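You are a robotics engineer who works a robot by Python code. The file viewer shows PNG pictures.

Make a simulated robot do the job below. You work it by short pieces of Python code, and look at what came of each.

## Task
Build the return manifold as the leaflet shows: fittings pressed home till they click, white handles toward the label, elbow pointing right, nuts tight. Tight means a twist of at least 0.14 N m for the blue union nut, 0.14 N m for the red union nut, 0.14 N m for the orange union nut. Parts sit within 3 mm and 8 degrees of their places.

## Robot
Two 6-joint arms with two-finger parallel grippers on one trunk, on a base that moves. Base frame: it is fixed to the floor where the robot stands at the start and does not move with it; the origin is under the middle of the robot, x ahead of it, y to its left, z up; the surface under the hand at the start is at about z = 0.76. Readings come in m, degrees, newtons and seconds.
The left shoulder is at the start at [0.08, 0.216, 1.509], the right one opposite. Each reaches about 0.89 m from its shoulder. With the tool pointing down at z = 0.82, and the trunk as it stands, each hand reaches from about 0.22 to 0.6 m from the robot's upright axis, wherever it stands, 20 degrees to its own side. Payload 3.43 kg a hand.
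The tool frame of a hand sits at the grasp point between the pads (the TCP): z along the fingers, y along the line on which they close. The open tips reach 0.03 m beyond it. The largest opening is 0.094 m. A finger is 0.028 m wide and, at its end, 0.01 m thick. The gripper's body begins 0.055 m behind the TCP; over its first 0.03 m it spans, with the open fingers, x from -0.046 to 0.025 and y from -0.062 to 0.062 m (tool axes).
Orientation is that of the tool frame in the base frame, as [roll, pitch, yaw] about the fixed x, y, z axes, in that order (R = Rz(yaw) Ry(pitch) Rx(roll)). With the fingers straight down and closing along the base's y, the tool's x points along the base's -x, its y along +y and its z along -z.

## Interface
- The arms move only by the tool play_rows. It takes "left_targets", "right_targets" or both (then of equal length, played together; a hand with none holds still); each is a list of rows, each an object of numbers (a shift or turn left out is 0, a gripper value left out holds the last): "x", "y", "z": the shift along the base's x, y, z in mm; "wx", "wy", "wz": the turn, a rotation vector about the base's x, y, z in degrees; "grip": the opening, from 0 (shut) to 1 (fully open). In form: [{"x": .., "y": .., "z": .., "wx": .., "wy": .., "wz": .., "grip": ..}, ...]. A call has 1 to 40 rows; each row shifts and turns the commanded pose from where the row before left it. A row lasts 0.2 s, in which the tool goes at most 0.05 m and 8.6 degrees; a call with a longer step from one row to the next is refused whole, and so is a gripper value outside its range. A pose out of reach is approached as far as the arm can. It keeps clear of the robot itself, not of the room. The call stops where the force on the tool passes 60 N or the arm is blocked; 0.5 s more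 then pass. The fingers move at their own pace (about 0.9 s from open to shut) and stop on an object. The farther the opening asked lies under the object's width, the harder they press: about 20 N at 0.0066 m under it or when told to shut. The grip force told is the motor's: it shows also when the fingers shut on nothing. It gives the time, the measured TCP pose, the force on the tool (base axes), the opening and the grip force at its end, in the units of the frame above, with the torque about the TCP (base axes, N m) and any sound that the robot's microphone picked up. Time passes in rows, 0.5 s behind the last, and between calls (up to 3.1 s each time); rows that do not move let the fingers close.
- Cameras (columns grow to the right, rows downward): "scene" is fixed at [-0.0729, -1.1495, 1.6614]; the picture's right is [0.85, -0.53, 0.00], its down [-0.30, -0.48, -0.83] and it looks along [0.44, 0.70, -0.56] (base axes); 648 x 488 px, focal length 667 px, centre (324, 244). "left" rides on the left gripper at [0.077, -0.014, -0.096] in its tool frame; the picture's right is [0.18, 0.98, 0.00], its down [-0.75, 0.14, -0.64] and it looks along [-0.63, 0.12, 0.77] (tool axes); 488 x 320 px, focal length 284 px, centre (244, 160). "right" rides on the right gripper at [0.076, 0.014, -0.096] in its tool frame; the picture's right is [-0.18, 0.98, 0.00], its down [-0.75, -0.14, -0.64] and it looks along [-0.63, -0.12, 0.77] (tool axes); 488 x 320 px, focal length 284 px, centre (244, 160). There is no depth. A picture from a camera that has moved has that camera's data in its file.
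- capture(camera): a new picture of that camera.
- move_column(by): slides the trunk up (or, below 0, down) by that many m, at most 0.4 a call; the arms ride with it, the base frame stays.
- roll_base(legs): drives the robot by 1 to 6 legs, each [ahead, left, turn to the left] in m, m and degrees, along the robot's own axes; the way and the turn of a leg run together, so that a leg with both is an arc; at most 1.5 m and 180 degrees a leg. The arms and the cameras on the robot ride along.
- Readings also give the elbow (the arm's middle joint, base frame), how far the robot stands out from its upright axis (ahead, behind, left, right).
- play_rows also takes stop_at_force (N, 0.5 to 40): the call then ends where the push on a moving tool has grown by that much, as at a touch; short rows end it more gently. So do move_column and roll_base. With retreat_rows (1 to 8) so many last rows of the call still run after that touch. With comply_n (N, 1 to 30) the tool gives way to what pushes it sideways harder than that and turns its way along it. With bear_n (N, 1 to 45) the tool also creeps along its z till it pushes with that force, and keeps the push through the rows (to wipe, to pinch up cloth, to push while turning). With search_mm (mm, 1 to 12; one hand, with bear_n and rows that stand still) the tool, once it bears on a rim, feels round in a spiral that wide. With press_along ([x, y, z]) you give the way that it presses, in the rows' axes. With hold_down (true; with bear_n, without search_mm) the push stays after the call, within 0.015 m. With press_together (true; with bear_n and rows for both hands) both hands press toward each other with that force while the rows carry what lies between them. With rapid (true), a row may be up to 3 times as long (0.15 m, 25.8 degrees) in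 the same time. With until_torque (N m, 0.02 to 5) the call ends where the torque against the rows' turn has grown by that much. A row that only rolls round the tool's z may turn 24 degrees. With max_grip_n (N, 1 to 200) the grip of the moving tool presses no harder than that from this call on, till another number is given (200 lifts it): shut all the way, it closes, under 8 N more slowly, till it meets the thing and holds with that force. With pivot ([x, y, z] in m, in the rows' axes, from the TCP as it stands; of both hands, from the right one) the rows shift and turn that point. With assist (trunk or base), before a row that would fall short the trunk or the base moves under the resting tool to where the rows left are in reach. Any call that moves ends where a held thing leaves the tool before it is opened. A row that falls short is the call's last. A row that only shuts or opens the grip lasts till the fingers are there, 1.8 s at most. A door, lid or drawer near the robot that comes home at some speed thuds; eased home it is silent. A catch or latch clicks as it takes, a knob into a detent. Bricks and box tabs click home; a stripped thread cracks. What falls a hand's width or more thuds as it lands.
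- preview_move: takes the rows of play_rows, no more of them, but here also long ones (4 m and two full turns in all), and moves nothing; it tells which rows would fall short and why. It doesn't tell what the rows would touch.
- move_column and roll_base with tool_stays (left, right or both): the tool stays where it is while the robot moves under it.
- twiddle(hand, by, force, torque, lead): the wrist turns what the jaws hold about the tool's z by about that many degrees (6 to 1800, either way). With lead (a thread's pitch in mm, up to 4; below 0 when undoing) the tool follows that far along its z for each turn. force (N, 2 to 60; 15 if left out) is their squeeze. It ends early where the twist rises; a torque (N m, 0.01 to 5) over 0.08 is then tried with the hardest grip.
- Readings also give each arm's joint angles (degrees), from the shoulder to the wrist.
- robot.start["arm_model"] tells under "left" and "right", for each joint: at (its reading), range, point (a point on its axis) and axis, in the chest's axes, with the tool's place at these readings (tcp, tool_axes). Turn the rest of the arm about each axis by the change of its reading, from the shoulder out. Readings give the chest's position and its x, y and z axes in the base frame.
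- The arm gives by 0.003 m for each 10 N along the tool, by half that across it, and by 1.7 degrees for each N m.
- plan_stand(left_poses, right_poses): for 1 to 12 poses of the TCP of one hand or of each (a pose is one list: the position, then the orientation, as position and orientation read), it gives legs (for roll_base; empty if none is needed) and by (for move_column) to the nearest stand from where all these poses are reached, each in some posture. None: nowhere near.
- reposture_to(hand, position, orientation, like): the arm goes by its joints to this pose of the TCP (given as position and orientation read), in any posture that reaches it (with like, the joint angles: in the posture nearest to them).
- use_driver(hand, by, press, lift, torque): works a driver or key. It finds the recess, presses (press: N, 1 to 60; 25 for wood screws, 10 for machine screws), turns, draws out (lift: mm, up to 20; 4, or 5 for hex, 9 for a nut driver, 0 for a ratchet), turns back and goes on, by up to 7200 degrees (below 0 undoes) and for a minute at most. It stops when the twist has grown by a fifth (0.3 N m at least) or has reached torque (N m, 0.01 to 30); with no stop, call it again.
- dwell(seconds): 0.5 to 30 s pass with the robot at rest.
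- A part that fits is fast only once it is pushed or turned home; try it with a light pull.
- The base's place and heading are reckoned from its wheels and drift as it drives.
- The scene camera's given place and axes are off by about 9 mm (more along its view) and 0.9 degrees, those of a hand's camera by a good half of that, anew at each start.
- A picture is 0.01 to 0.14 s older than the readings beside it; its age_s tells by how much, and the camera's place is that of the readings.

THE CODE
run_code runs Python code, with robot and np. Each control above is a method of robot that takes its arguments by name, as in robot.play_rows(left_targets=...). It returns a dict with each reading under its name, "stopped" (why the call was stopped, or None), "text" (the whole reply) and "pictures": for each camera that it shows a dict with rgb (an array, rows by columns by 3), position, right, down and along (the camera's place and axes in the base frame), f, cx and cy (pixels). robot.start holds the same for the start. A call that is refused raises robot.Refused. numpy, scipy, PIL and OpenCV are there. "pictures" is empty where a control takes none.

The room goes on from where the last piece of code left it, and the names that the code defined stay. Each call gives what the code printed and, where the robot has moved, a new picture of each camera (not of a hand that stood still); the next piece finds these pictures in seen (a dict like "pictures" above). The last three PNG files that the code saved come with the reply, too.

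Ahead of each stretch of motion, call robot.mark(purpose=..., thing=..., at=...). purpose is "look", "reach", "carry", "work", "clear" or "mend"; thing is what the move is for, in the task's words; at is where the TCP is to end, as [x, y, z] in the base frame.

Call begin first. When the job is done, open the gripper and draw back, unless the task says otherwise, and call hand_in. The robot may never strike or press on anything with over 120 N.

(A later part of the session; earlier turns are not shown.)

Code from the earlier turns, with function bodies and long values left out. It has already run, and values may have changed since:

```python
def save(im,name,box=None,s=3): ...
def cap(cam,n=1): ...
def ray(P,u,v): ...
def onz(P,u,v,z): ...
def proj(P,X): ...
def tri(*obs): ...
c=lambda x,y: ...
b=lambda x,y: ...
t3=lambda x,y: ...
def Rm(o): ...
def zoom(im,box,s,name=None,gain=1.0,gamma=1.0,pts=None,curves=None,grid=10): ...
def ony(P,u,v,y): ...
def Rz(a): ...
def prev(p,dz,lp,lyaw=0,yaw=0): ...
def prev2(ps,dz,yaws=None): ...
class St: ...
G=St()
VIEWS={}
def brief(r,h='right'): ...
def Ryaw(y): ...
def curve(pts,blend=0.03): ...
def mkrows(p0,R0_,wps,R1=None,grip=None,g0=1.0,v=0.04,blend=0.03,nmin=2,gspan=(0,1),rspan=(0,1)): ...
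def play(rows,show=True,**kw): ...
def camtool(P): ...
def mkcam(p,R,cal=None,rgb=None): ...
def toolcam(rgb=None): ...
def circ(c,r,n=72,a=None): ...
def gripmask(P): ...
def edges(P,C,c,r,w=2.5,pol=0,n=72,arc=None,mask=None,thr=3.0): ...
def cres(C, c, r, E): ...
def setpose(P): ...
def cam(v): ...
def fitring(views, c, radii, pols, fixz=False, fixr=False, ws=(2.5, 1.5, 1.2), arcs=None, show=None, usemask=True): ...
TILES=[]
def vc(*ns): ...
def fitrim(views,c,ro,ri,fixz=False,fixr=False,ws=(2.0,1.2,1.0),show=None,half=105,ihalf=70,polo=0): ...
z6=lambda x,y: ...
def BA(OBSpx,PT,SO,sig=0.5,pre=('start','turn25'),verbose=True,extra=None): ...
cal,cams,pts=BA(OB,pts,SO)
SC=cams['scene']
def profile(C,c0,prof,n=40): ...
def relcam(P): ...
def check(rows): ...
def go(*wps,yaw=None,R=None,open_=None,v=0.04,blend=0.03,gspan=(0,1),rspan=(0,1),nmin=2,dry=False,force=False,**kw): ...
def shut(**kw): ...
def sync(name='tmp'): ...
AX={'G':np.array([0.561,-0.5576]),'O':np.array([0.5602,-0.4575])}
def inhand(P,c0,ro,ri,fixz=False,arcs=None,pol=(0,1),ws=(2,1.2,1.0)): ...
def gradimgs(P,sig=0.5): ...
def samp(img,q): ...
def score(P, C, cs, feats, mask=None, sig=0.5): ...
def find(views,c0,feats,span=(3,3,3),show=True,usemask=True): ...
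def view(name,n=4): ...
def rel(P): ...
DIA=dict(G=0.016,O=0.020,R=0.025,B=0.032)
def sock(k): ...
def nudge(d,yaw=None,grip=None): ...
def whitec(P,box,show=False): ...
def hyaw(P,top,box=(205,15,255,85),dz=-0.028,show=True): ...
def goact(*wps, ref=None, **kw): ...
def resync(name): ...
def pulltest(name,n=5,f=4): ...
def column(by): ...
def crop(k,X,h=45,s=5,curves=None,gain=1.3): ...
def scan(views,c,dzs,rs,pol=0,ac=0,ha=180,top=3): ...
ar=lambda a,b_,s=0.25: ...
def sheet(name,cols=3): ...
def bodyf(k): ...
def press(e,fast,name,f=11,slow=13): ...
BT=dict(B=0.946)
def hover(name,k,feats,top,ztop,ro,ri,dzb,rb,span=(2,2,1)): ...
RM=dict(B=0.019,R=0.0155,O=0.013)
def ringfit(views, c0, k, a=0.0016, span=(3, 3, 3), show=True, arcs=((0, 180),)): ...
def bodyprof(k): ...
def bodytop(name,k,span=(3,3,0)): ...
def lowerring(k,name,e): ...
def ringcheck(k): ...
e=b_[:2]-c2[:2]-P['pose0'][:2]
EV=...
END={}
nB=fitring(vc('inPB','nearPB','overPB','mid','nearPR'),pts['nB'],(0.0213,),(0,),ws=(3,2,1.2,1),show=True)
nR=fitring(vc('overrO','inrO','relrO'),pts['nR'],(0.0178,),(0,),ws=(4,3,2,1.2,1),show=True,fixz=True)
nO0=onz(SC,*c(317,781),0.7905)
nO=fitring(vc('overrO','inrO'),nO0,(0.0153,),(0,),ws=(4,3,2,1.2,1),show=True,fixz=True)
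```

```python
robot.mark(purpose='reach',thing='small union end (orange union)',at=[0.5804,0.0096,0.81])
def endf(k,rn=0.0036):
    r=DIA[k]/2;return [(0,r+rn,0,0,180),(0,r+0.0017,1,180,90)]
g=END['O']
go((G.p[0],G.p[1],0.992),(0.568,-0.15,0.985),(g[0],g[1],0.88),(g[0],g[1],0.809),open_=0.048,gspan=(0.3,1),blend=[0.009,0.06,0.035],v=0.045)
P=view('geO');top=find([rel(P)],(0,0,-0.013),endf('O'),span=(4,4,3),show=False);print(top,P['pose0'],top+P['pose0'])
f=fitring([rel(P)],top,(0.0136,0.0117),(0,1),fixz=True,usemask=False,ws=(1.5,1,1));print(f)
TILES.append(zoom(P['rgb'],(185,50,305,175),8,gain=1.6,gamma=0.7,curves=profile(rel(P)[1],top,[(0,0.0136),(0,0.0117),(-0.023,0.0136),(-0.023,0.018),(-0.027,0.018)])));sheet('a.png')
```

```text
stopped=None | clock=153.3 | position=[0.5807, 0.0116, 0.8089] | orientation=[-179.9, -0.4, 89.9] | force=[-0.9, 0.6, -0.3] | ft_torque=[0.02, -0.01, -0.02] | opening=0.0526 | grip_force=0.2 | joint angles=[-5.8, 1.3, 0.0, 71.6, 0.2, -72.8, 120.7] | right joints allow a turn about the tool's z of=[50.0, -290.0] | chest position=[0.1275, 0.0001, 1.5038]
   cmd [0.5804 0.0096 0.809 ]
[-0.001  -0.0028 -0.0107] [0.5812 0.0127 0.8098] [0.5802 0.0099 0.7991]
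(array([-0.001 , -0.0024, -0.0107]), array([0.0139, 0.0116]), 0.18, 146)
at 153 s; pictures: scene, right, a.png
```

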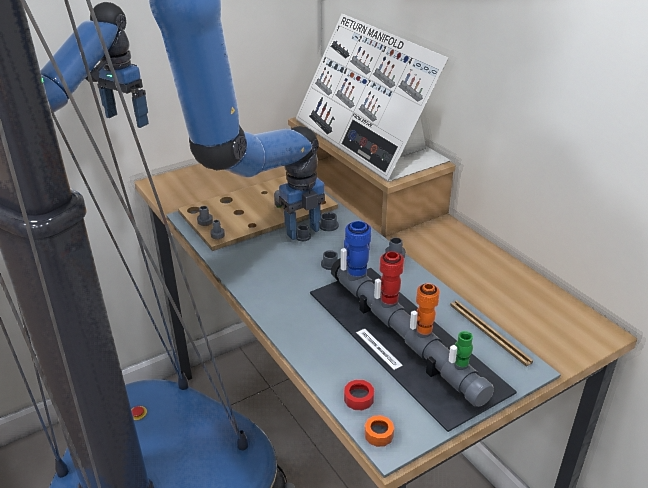

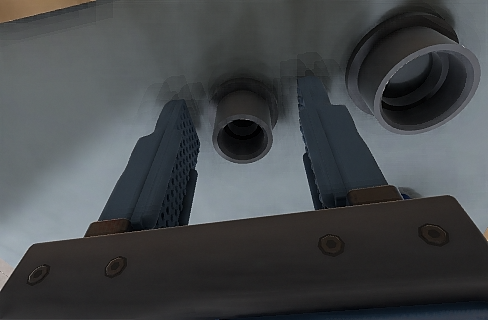

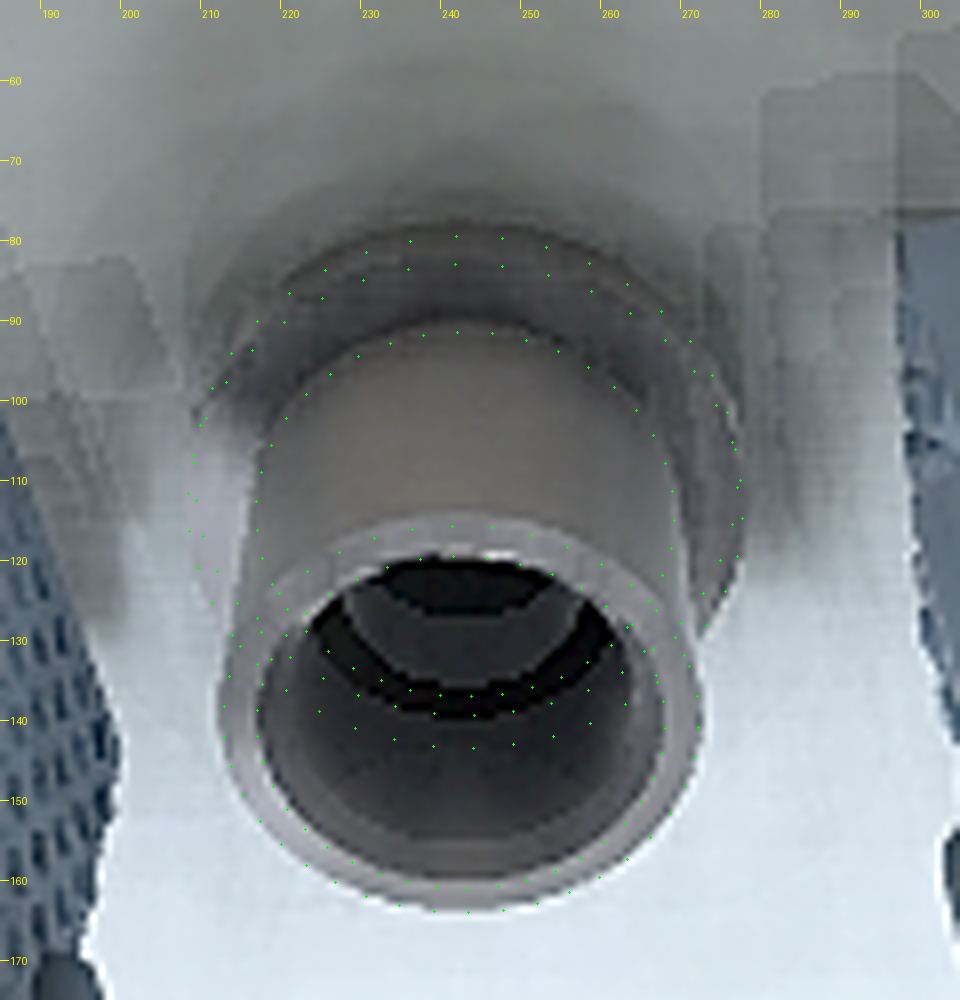

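```python
def endf(k):
    r=DIA[k]/2;return [(0,r+0.004,0,0,180),(0,r+0.0017,1,0,180)]
top=find([rel(VIEWS['geO'])],top,endf('O'),span=(2,2,2),show=False);print(top,top+VIEWS['geO']['pose0'])
END['B']=find([(VIEWS['geO'],cam('geO'))],END['B'],endf('B'),span=(3,3,2),show=False);print(END['B'])
play([nudge((top[0],top[1]*0.7,0),grip=0.04/0.094),dict(grip=0.0)],max_grip_n=200)
def endh(k):
    r=DIA[k]/2;return [(0,r+0.004,0,0,55),(0,r+0.004,0,180,55),(0,r+0.0017,1,0,60),(0,r+0.0017,1,180,60)]
P=view('geO2');top=find([rel(P)],(0,0,top[2]),endh('O'),span=(3,3,1),show=False);print(top)
robot.mark(purpose='carry',thing='small union end to the orange union body',at=[0.561,-0.458,0.97])
t=AX['O']-top[:2];zb=top[2]-0.027
go((G.p[0],G.p[1],0.90),(0.575,-0.15,1.008),(t[0],t[1],1.005),(t[0],t[1],BT['O']-zb+0.005),blend=[0.04,0.07,0.018],v=0.045)
def hoverend(k,top):
    name='overe'+k;P=view(name);top=find([rel(P)],top,endh(k),span=(2,2,1));r=DIA[k]/2
    b_=find([(P,cam(name))],np.r_[AX[k],BT[k]],[(-0.007,r+0.0085,0,180,65),(-0.0054,RM[k]+0.0018,1,180,40)],span=(3,3,0),usemask=False,show=False)
    e=b_[:2]-top[:2]-P['pose0'][:2];print('in hand',top,'pose',P['pose0'],'body',b_,'err',e,'by axis',AX[k]-top[:2]-P['pose0'][:2])
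    TILES.append(zoom(P['rgb'],(180,30,310,150),8,gain=1.5,gamma=0.7,curves=profile(cam(name),b_,[(-0.007,r+0.0085),(-0.0054,RM[k]+0.0018)])+profile(rel(P)[1],top,[(-0.027,r+0.008)])));sheet('a.png')
    return top,e
top,e=hoverend('O',top)
```

```text
[-0.0012 -0.0036 -0.0123] [0.58   0.0091 0.7975]
[0.6577 0.0189 0.798 ]
stopped=None | clock=154.1 | position=[0.5794, 0.0077, 0.8079] | orientation=[-179.9, -0.4, 89.9] | force=[-0.8, 0.0, 0.7] | ft_torque=[-0.02, 0.0, 0.0] | opening=0.0269 | grip_force=20.0 | joint angles=[-5.5, 0.8, 0.0, 72.2, 0.2, -72.9, 120.4] | right joints allow a turn about the tool's z of=[50.0, -290.0] | chest position=[0.1274, 0.0001, 1.5038]
   cmd [0.5792 0.0071 0.809 ]
[ 0.0001 -0.0013 -0.0127]
stopped=None | clock=157.8 | position=[0.5587, -0.4564, 0.9781] | orientation=[-179.9, -0.3, 90.0] | force=[-0.1, 0.2, 0.4] | ft_torque=[0.0, 0.0, 0.01] | opening=0.0269 | grip_force=20.0 | joint angles=[72.4, 7.1, 0.0, 95.7, 0.2, -103.0, 42.5] | right joints allow a turn about the tool's z of=[130.0, -210.0] | chest position=[0.1275, 0.0006, 1.5038]
   cmd [ 0.5609 -0.4564  0.979 ]
in hand [ 0.0003 -0.0012 -0.0125] pose [ 0.559  -0.4554  0.9783] body [ 0.5609 -0.4577  0.9343] err [ 0.0016 -0.0011] by axis [ 0.0017 -0.0011]
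at 158 s; pictures: scene, right, a.png
```

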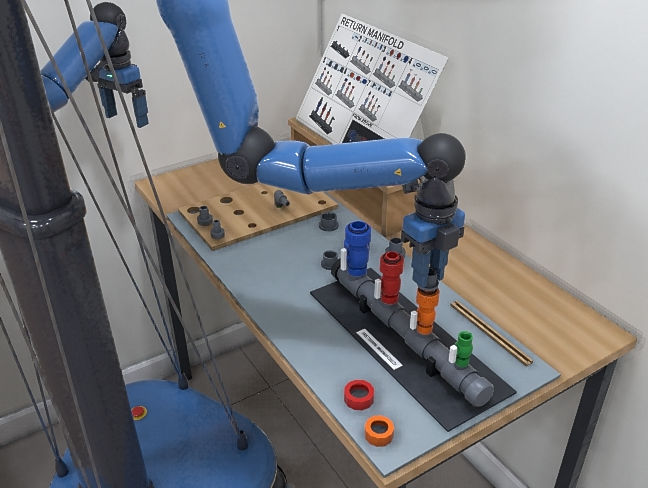

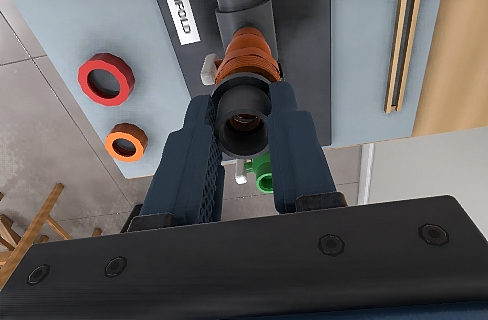

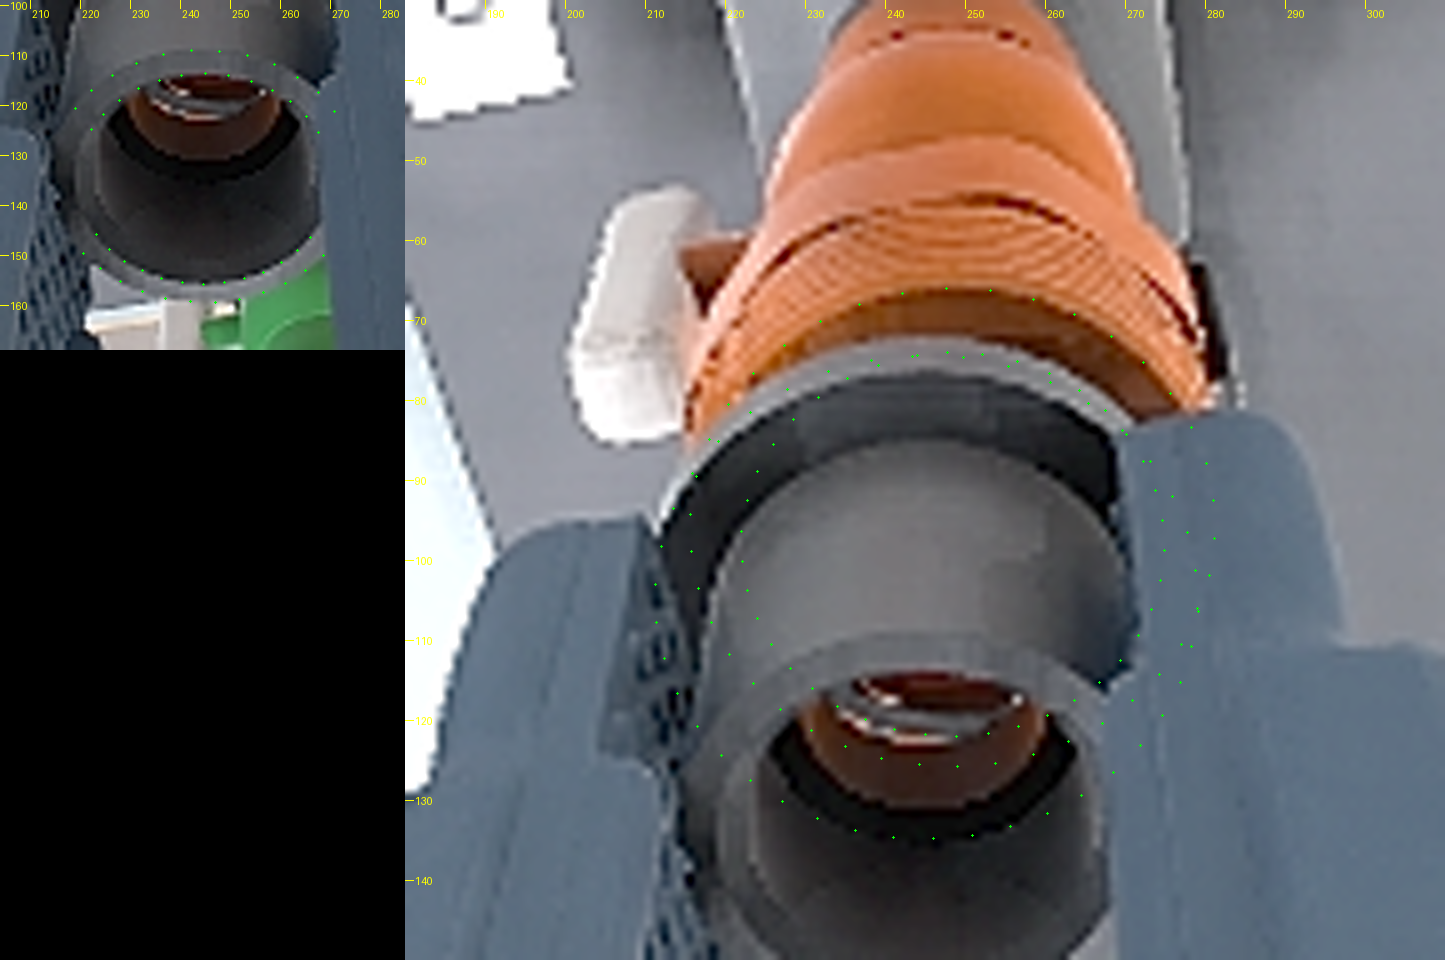

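```python
def lowerend(k,e,top,f=4):
    rows=[dict(x=float(e[0]*900),y=float(e[1]*900),z=-1.0)]+[dict(z=-1.5)]*11
    r=play(rows,stop_at_force=f,show=False);P=resync('ine'+k)
    print(r['stopped'] and r['stopped'][:18],r.get('heard'),r['right_force'],r['right_ft_torque'],P['pose0'])
    t2=find([rel(P)],top,endh(k),span=(2,2,2),show=False);X=t2+P['pose0'];print('end top',X,'over boss top',X[2]-BT[k],'off axis',X[:2]-AX[k])
    TILES.append(zoom(P['rgb'],(180,40,310,170),7,gain=1.5,gamma=0.7));sheet('a.png');return t2
t2=lowerend('O',e,top)
```

```text
stopped in row 9 ( None [-2.9, -2.9, 2.1] [-0.11, 0.07, -0.01] [ 0.5621 -0.456   0.9707]
end top [ 0.5623 -0.457   0.9586] over boss top 0.024341175170677132 off axis [0.0013 0.0007]
at 160 s; pictures: scene, right, a.png
```

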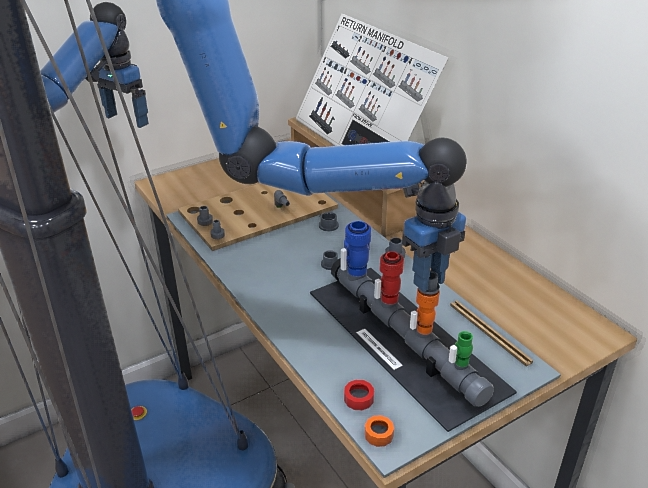

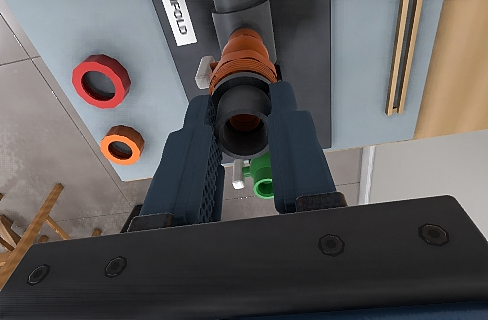

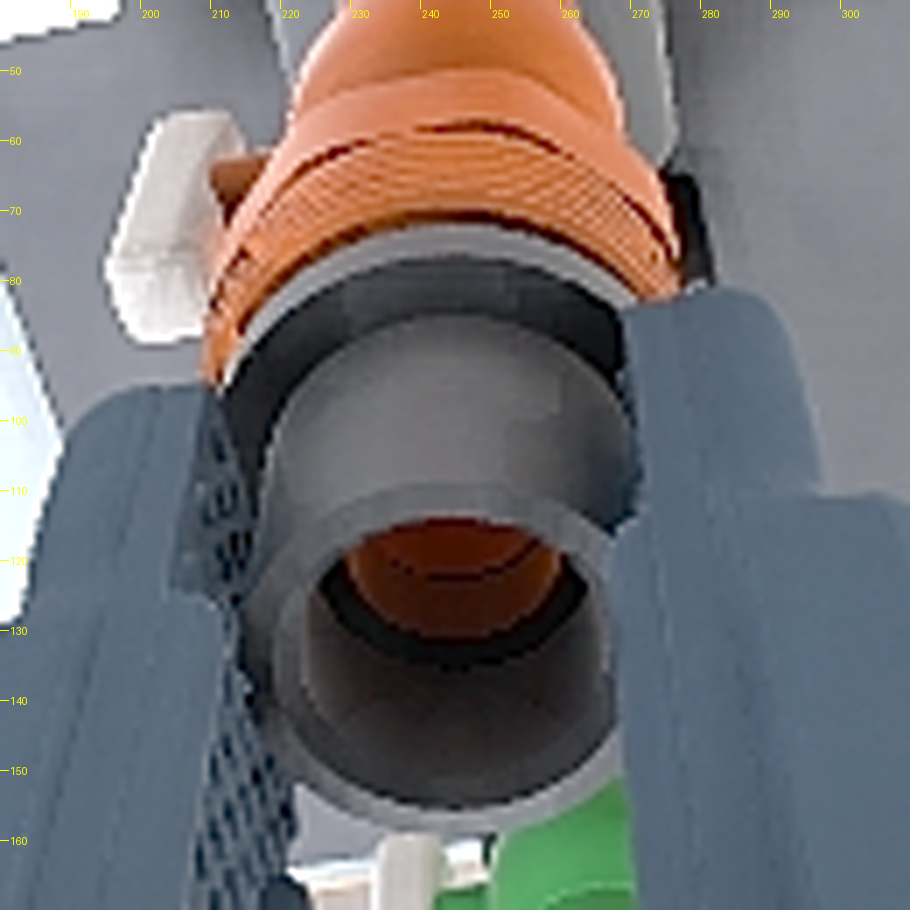

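```python
robot.mark(purpose='clear',thing='small union end',at=[0.561,-0.457,1.0])
play([dict(x=-0.7,y=-0.5),dict(grip=0.05/0.094)])
def endcheck(k):
    P=view('rele'+k);C=cam('rele'+k);r=DIA[k]/2
    X=find([(P,C)],np.r_[AX[k],BT[k]+0.024],endf(k),span=(3,3,3),usemask=False,show=False)
    print('end top',X,'over boss top',X[2]-BT[k],'off axis',X[:2]-AX[k])
    TILES.append(zoom(P['rgb'],(180,40,310,170),7,gain=1.5,gamma=0.7,curves=profile(C,X,[(0,r+0.004),(-0.0235,r+0.004),(-0.0275,r+0.0085)])))
    Sx=cap('scene',4);u,v=proj(SC,X).astype(int);TILES.append(zoom(Sx['rgb'],(u-25,v-20,u+25,v+45),12,gain=1.2,gamma=0.8));sheet('a.png');return X
ET={};ET['O']=endcheck('O')
```

```text
stopped=None | clock=161.1 | position=[0.5619, -0.4568, 0.9704] | orientation=[-179.8, -0.1, 89.9] | force=[0.0, -0.8, 0.5] | ft_torque=[0.02, 0.01, 0.02] | opening=0.0495 | grip_force=0.1 | joint angles=[72.2, 7.4, 0.0, 93.8, 0.0, -101.6, 42.8] | right joints allow a turn about the tool's z of=[130.0, -210.0] | chest position=[0.1275, 0.0, 1.5038]
   cmd [ 0.5617 -0.4579  0.9697]
end top [ 0.5619 -0.4576  0.9583] over boss top 0.02400000000000002 off axis [0.0009 0.0001]
at 161 s; pictures: scene, right, a.png
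```

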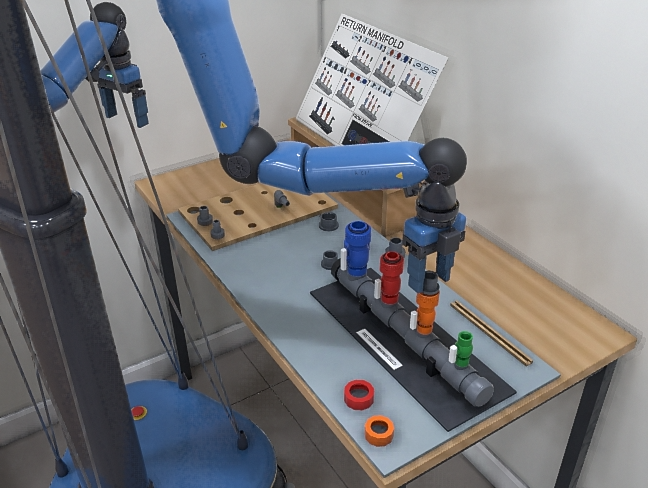

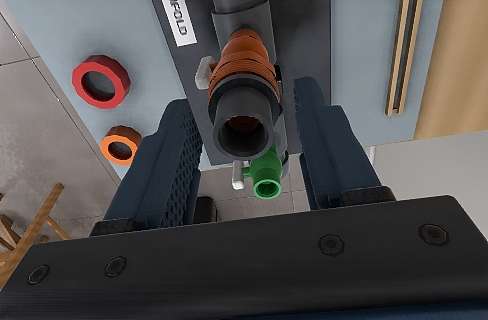

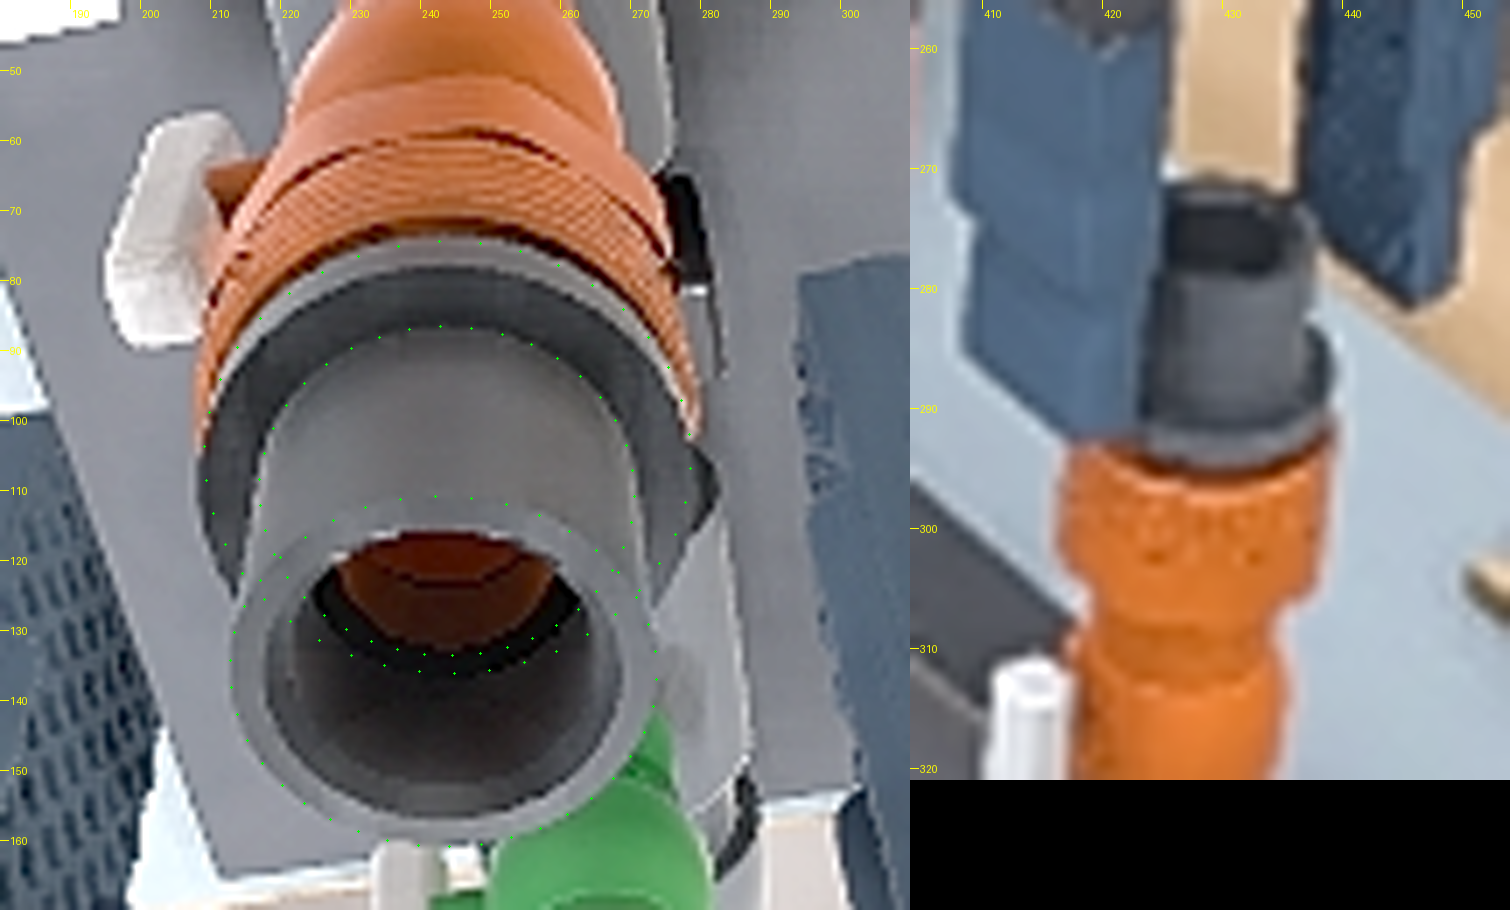

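```python
robot.mark(purpose='reach',thing='middle union end (red union)',at=[0.574,-0.119,0.81])
g=END['R']+[0.0005,-0.002,0]
go((G.p[0],G.p[1],1.0),(0.57,-0.16,0.995),(g[0],g[1],0.92),(g[0],g[1],0.809),open_=0.052,gspan=(0.3,1),blend=[0.012,0.04,0.03],v=0.045)
P=view('geR');top=find([rel(P)],(0,0,-0.012),endf('R'),span=(4,4,3));print(top,P['pose0'],top+P['pose0']);sheet('a.png')
```

```text
stopped=None | clock=164.3 | position=[0.5754, -0.12, 0.808] | orientation=[179.9, -0.2, 89.9] | force=[-0.7, 0.1, -0.4] | ft_torque=[0.0, 0.01, 0.02] | opening=0.0517 | grip_force=0.0 | joint angles=[16.5, -6.8, 0.0, 80.4, 0.2, -73.4, 98.4] | right joints allow a turn about the tool's z of=[70.0, -270.0] | chest position=[0.1275, 0.0002, 1.5039]
   cmd [ 0.5738 -0.1208  0.809 ]
[-0.0011 -0.001  -0.013 ] [ 0.5755 -0.1192  0.8086] [ 0.5744 -0.1202  0.7956]
at 164 s; pictures: scene, right, a.png
```

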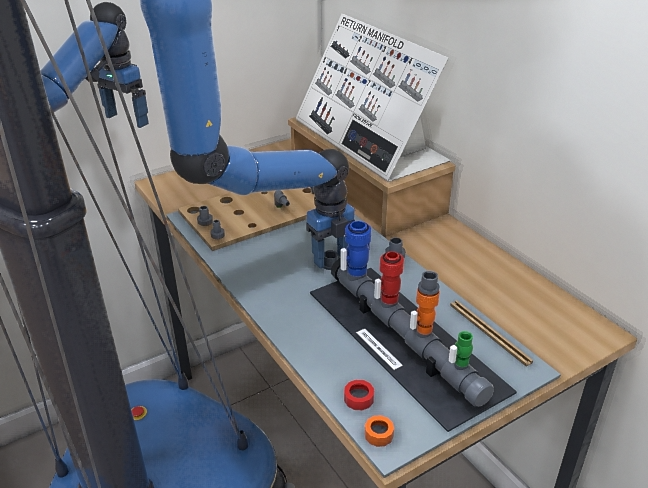

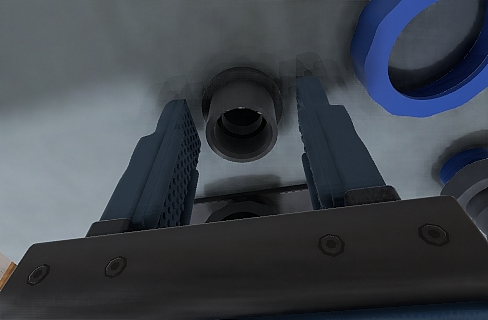

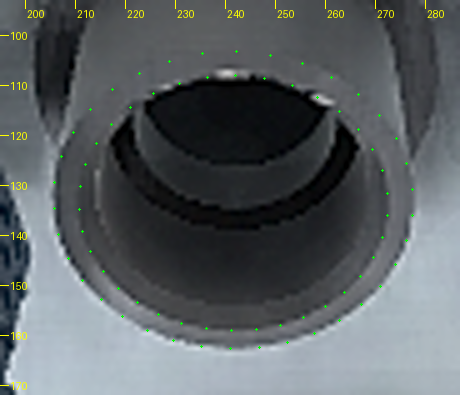

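```python
play([nudge((-0.001,0,0),grip=0.044/0.094),dict(grip=0.0)])
P=view('geR2');top=find([rel(P)],(0,-0.001,top[2]),endh('R'),span=(3,3,1),show=False);print(top)
robot.mark(purpose='carry',thing='middle union end to the red union body',at=[0.561,-0.353,0.976])
t=AX['R']-top[:2];zb=top[2]-0.027
go((G.p[0],G.p[1],1.012),(t[0],t[1],1.012),(t[0],t[1],BT['R']-zb+0.006),blend=[0.06,0.018],v=0.045)
top,e=hoverend('R',top)
```

```text
stopped=None | clock=165.5 | position=[0.5741, -0.1197, 0.8086] | orientation=[179.8, -0.2, 89.9] | force=[0.2, -0.2, -0.1] | ft_torque=[-0.03, 0.02, -0.02] | opening=0.0315 | grip_force=20.4 | joint angles=[16.5, -7.0, 0.0, 80.5, 0.2, -73.2, 98.4] | right joints allow a turn about the tool's z of=[70.0, -270.0] | chest position=[0.1275, 0.0, 1.5038]
   cmd [ 0.5728 -0.1208  0.809 ]
[-0.     -0.0007 -0.0125]
stopped=None | clock=168.3 | position=[0.5603, -0.3497, 0.9859] | orientation=[179.8, -0.1, 90.0] | force=[0.0, 0.0, 0.2] | ft_torque=[0.04, 0.03, 0.0] | opening=0.0314 | grip_force=19.9 | joint angles=[59.8, -3.7, 0.0, 109.4, 0.2, -105.6, 55.2] | right joints allow a turn about the tool's z of=[110.0, -220.0] | chest position=[0.1275, 0.0005, 1.5038]
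   cmd [ 0.5608 -0.3522  0.9848]
in hand [ 0.0004 -0.0003 -0.0119] pose [ 0.5608 -0.3485  0.9854] body [ 0.5612 -0.3516  0.9393] err [-0.     -0.0028] by axis [-0.0004 -0.0041]
at 168 s; pictures: scene, right, a.png
```

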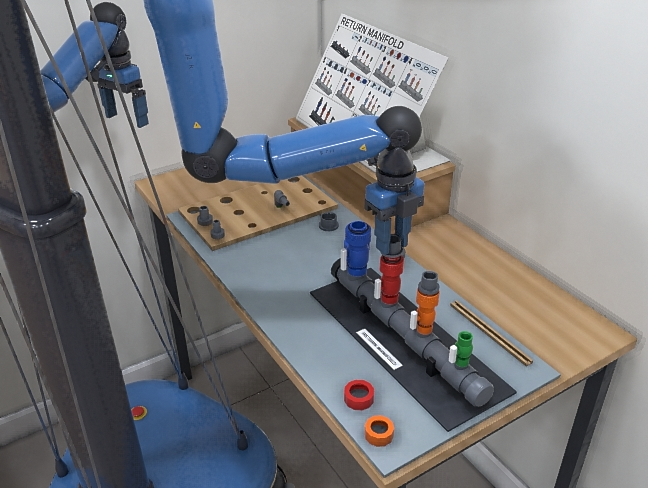

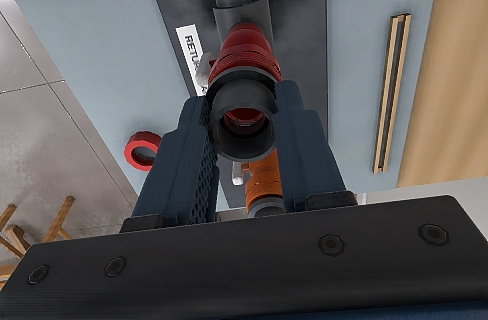

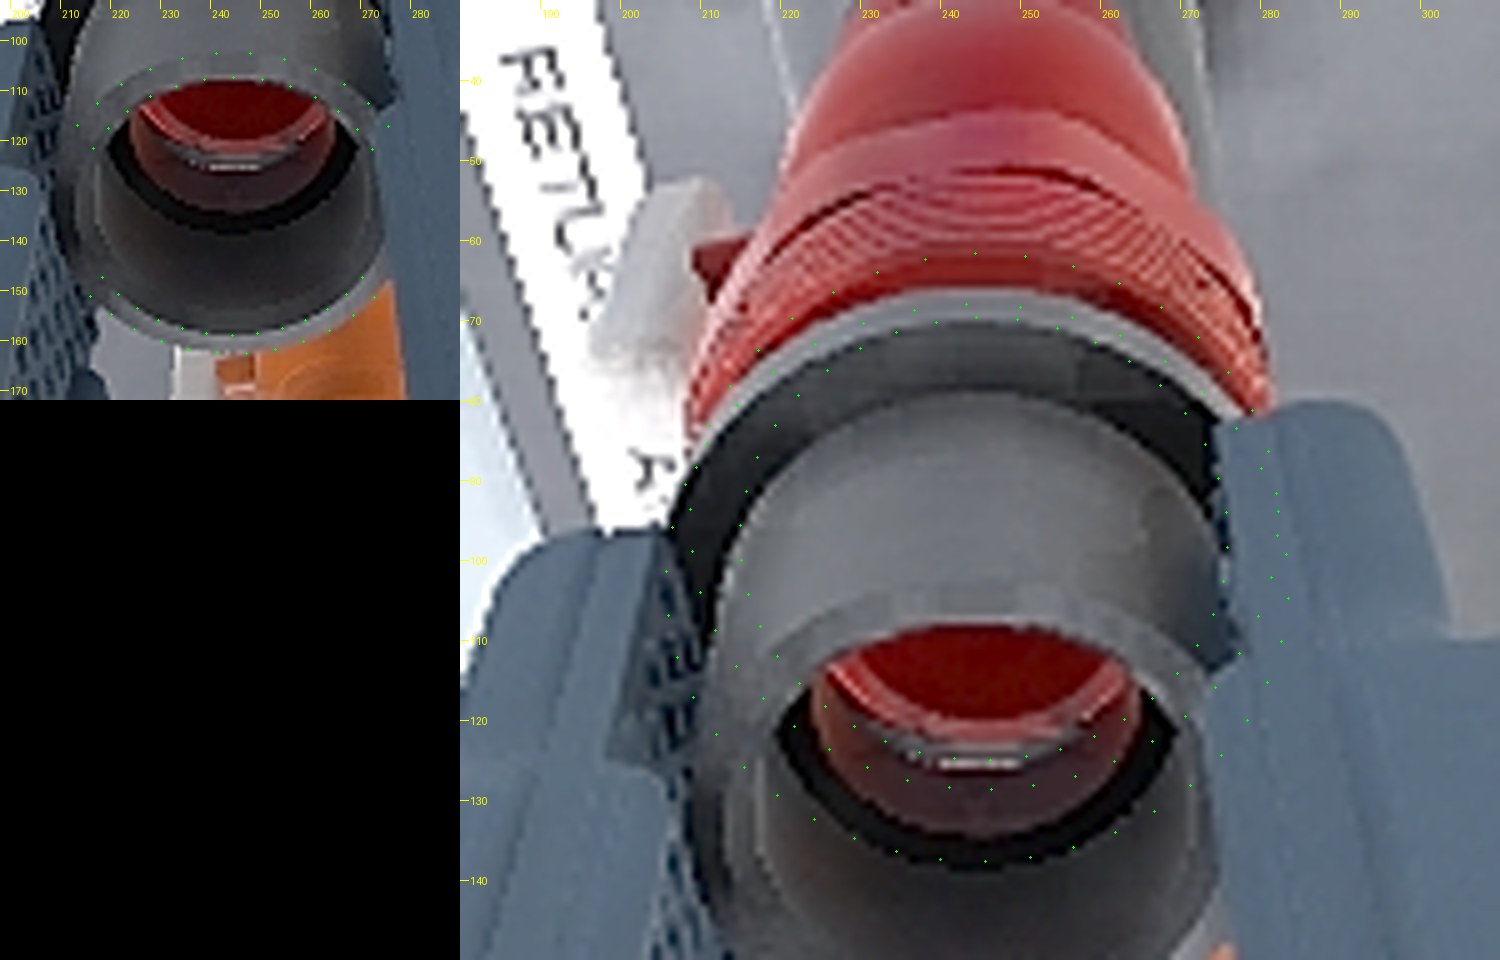

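```python
play([dict(y=-1.2,z=-1.5),dict(z=-1.5),dict(z=-1.5)])
top,e=hoverend('R',top)
```

```text
stopped=None | clock=169.3 | position=[0.5616, -0.3533, 0.9806] | orientation=[179.9, -0.2, 89.9] | force=[-0.8, -0.2, 0.9] | ft_torque=[0.02, -0.02, 0.02] | opening=0.0314 | grip_force=19.9 | joint angles=[60.0, -3.5, 0.0, 108.4, 0.3, -104.9, 54.9] | right joints allow a turn about the tool's z of=[110.0, -220.0] | chest position=[0.1275, 0.0, 1.5038]
   cmd [ 0.5608 -0.3534  0.9803]
in hand [ 0.0001 -0.0017 -0.0137] pose [ 0.5617 -0.3523  0.9813] body [ 0.5615 -0.3534  0.9393] err [-0.0003  0.0006] by axis [-0.001   0.0011]
at 169 s; pictures: scene, right, a.png
```

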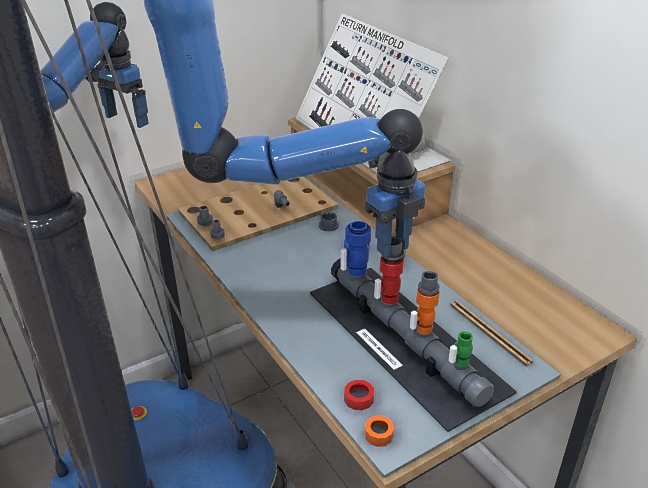

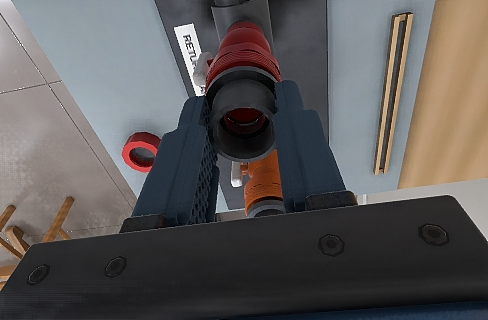

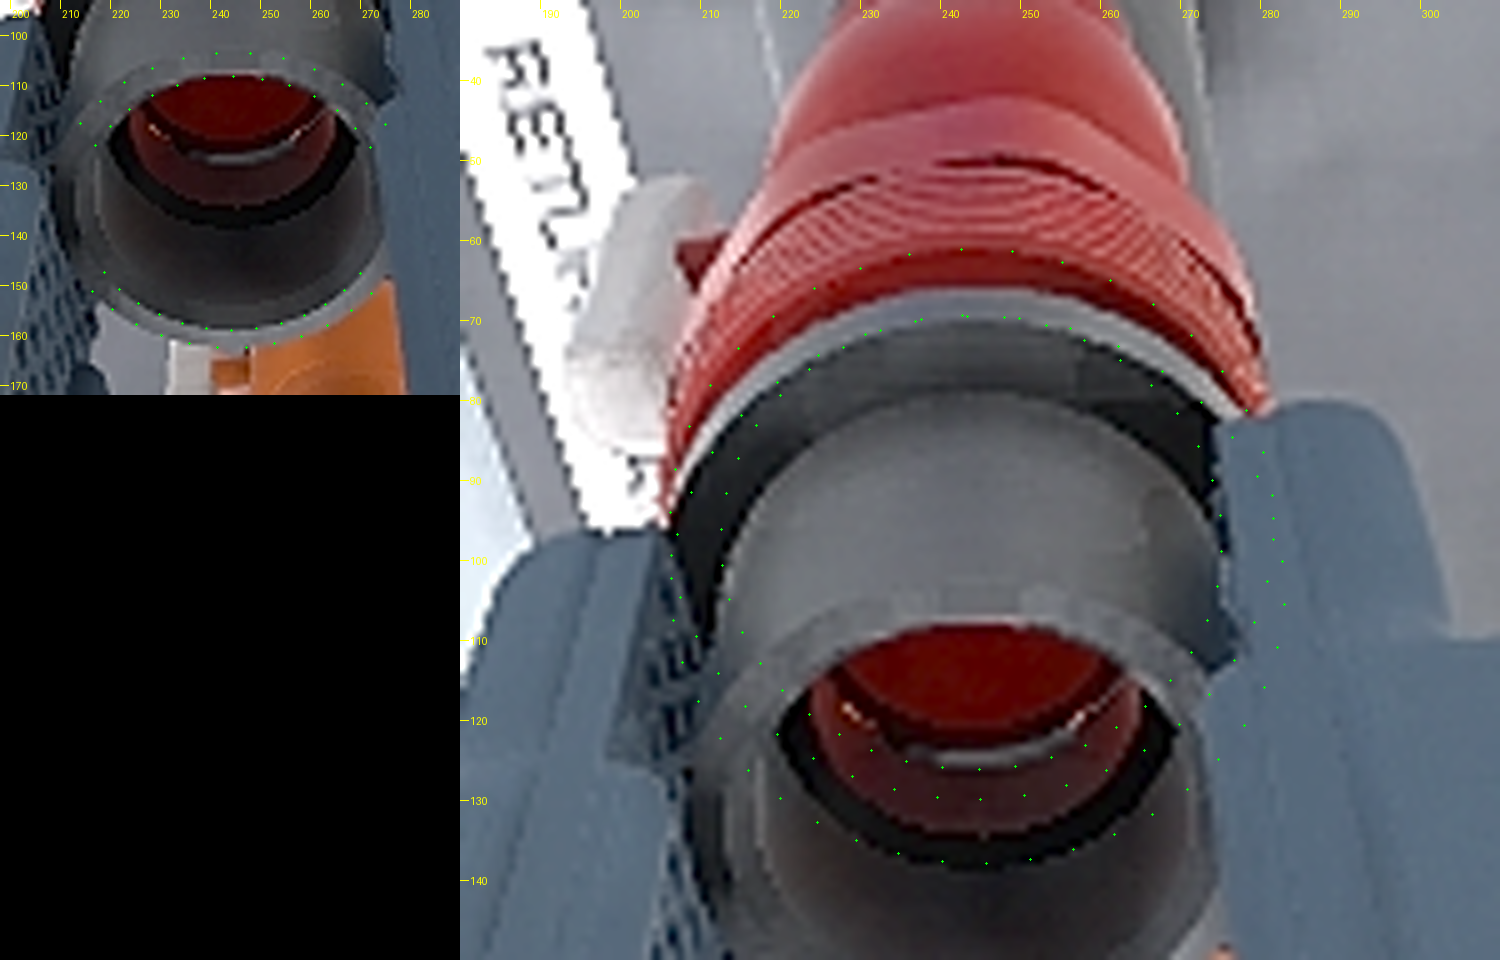

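```python
top=np.array([0.0003,-0.0005,-0.012])
t2=lowerend('R',(-0.0003,-0.0002),top)
```

```text
stopped in row 6 ( None [-0.5, -0.7, 0.6] [-0.01, 0.03, 0.02] [ 0.5616 -0.352   0.9752]
end top [ 0.5617 -0.3528  0.9627] over boss top 0.023431469432640517 off axis [0.0009 0.0001]
at 171 s; pictures: scene, right, a.png
```

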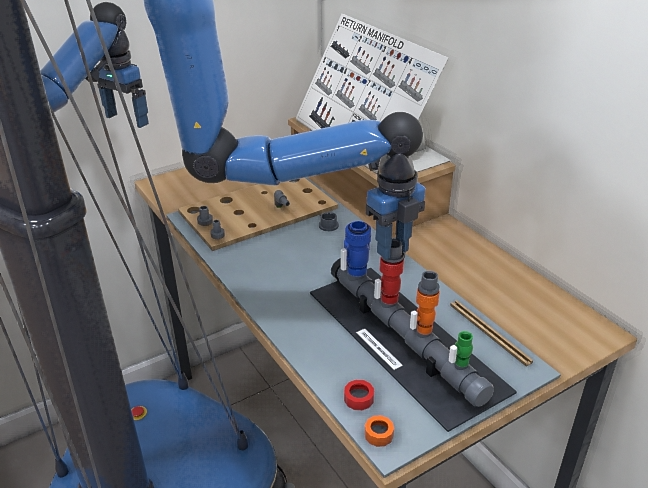

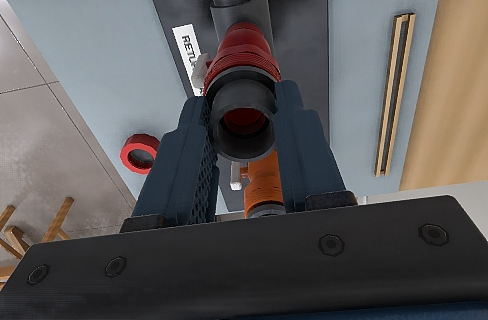

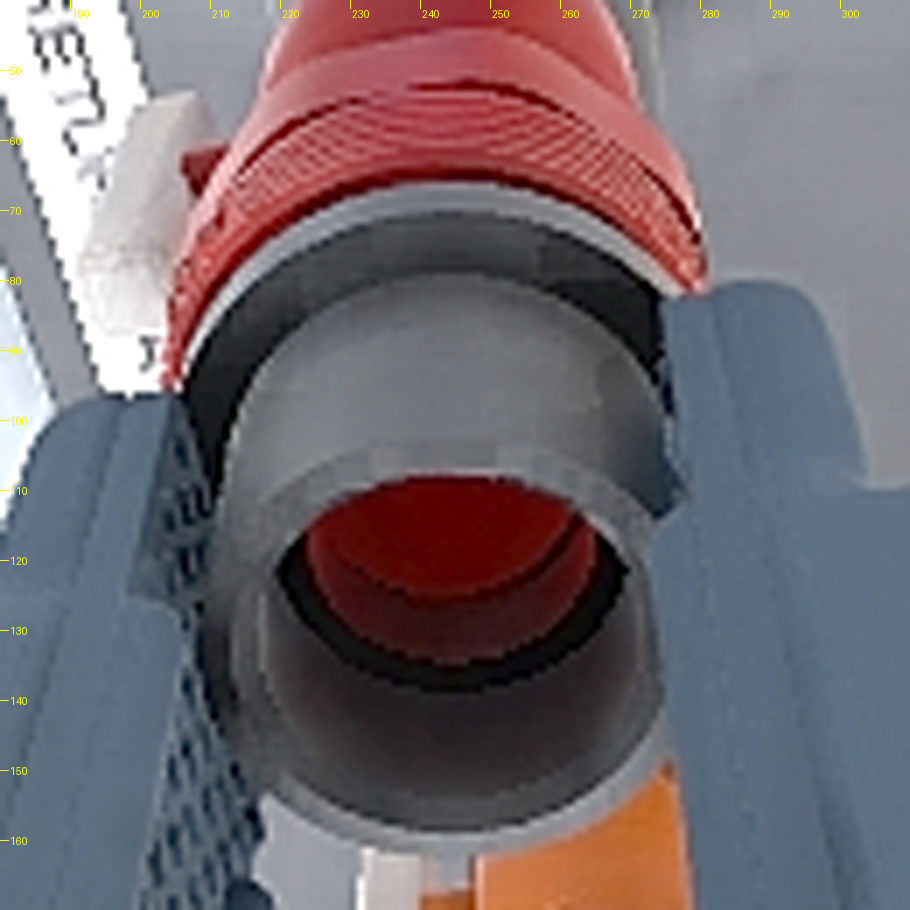

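```python
robot.mark(purpose='clear',thing='middle union end',at=[0.561,-0.353,1.005])
play([dict(grip=0.06/0.094)],show=False)
ET['R']=endcheck('R');assert abs(ET['R'][2]-BT['R']-0.024)<0.002
robot.mark(purpose='reach',thing='large union end (blue union)',at=[0.6575,0.0185,0.81])
g=END['B']+[-0.0005,-0.0018,0]
go((G.p[0],G.p[1],1.005),(0.60,-0.16,0.995),(g[0],g[1],0.89),(g[0],g[1],0.809),blend=[0.012,0.07,0.035],v=0.045)
P=view('geB');top=find([rel(P)],(0,0,-0.012),endf('B'),span=(4,4,3));print(top,P['pose0'],top+P['pose0']);sheet('b.png')
```

```text
end top [ 0.5613 -0.3528  0.9625] over boss top 0.0232 off axis [0.0005 0.0001]
stopped=None | clock=175.0 | position=[0.6564, 0.0175, 0.8105] | orientation=[179.9, -0.1, 89.9] | force=[0.4, 0.5, 0.0] | ft_torque=[-0.01, 0.01, 0.01] | opening=0.0597 | grip_force=0.1 | joint angles=[-1.2, 14.0, 0.0, 55.6, 0.1, -69.5, 116.1] | right joints allow a turn about the tool's z of=[50.0, -280.0] | chest position=[0.1275, 0.0003, 1.5038]
   cmd [0.6572 0.0171 0.809 ]
[-0.0005 -0.0007 -0.0143] [0.6575 0.0185 0.8115] [0.657  0.0178 0.7972]
at 175 s; pictures: scene, right, a.png, b.png
```

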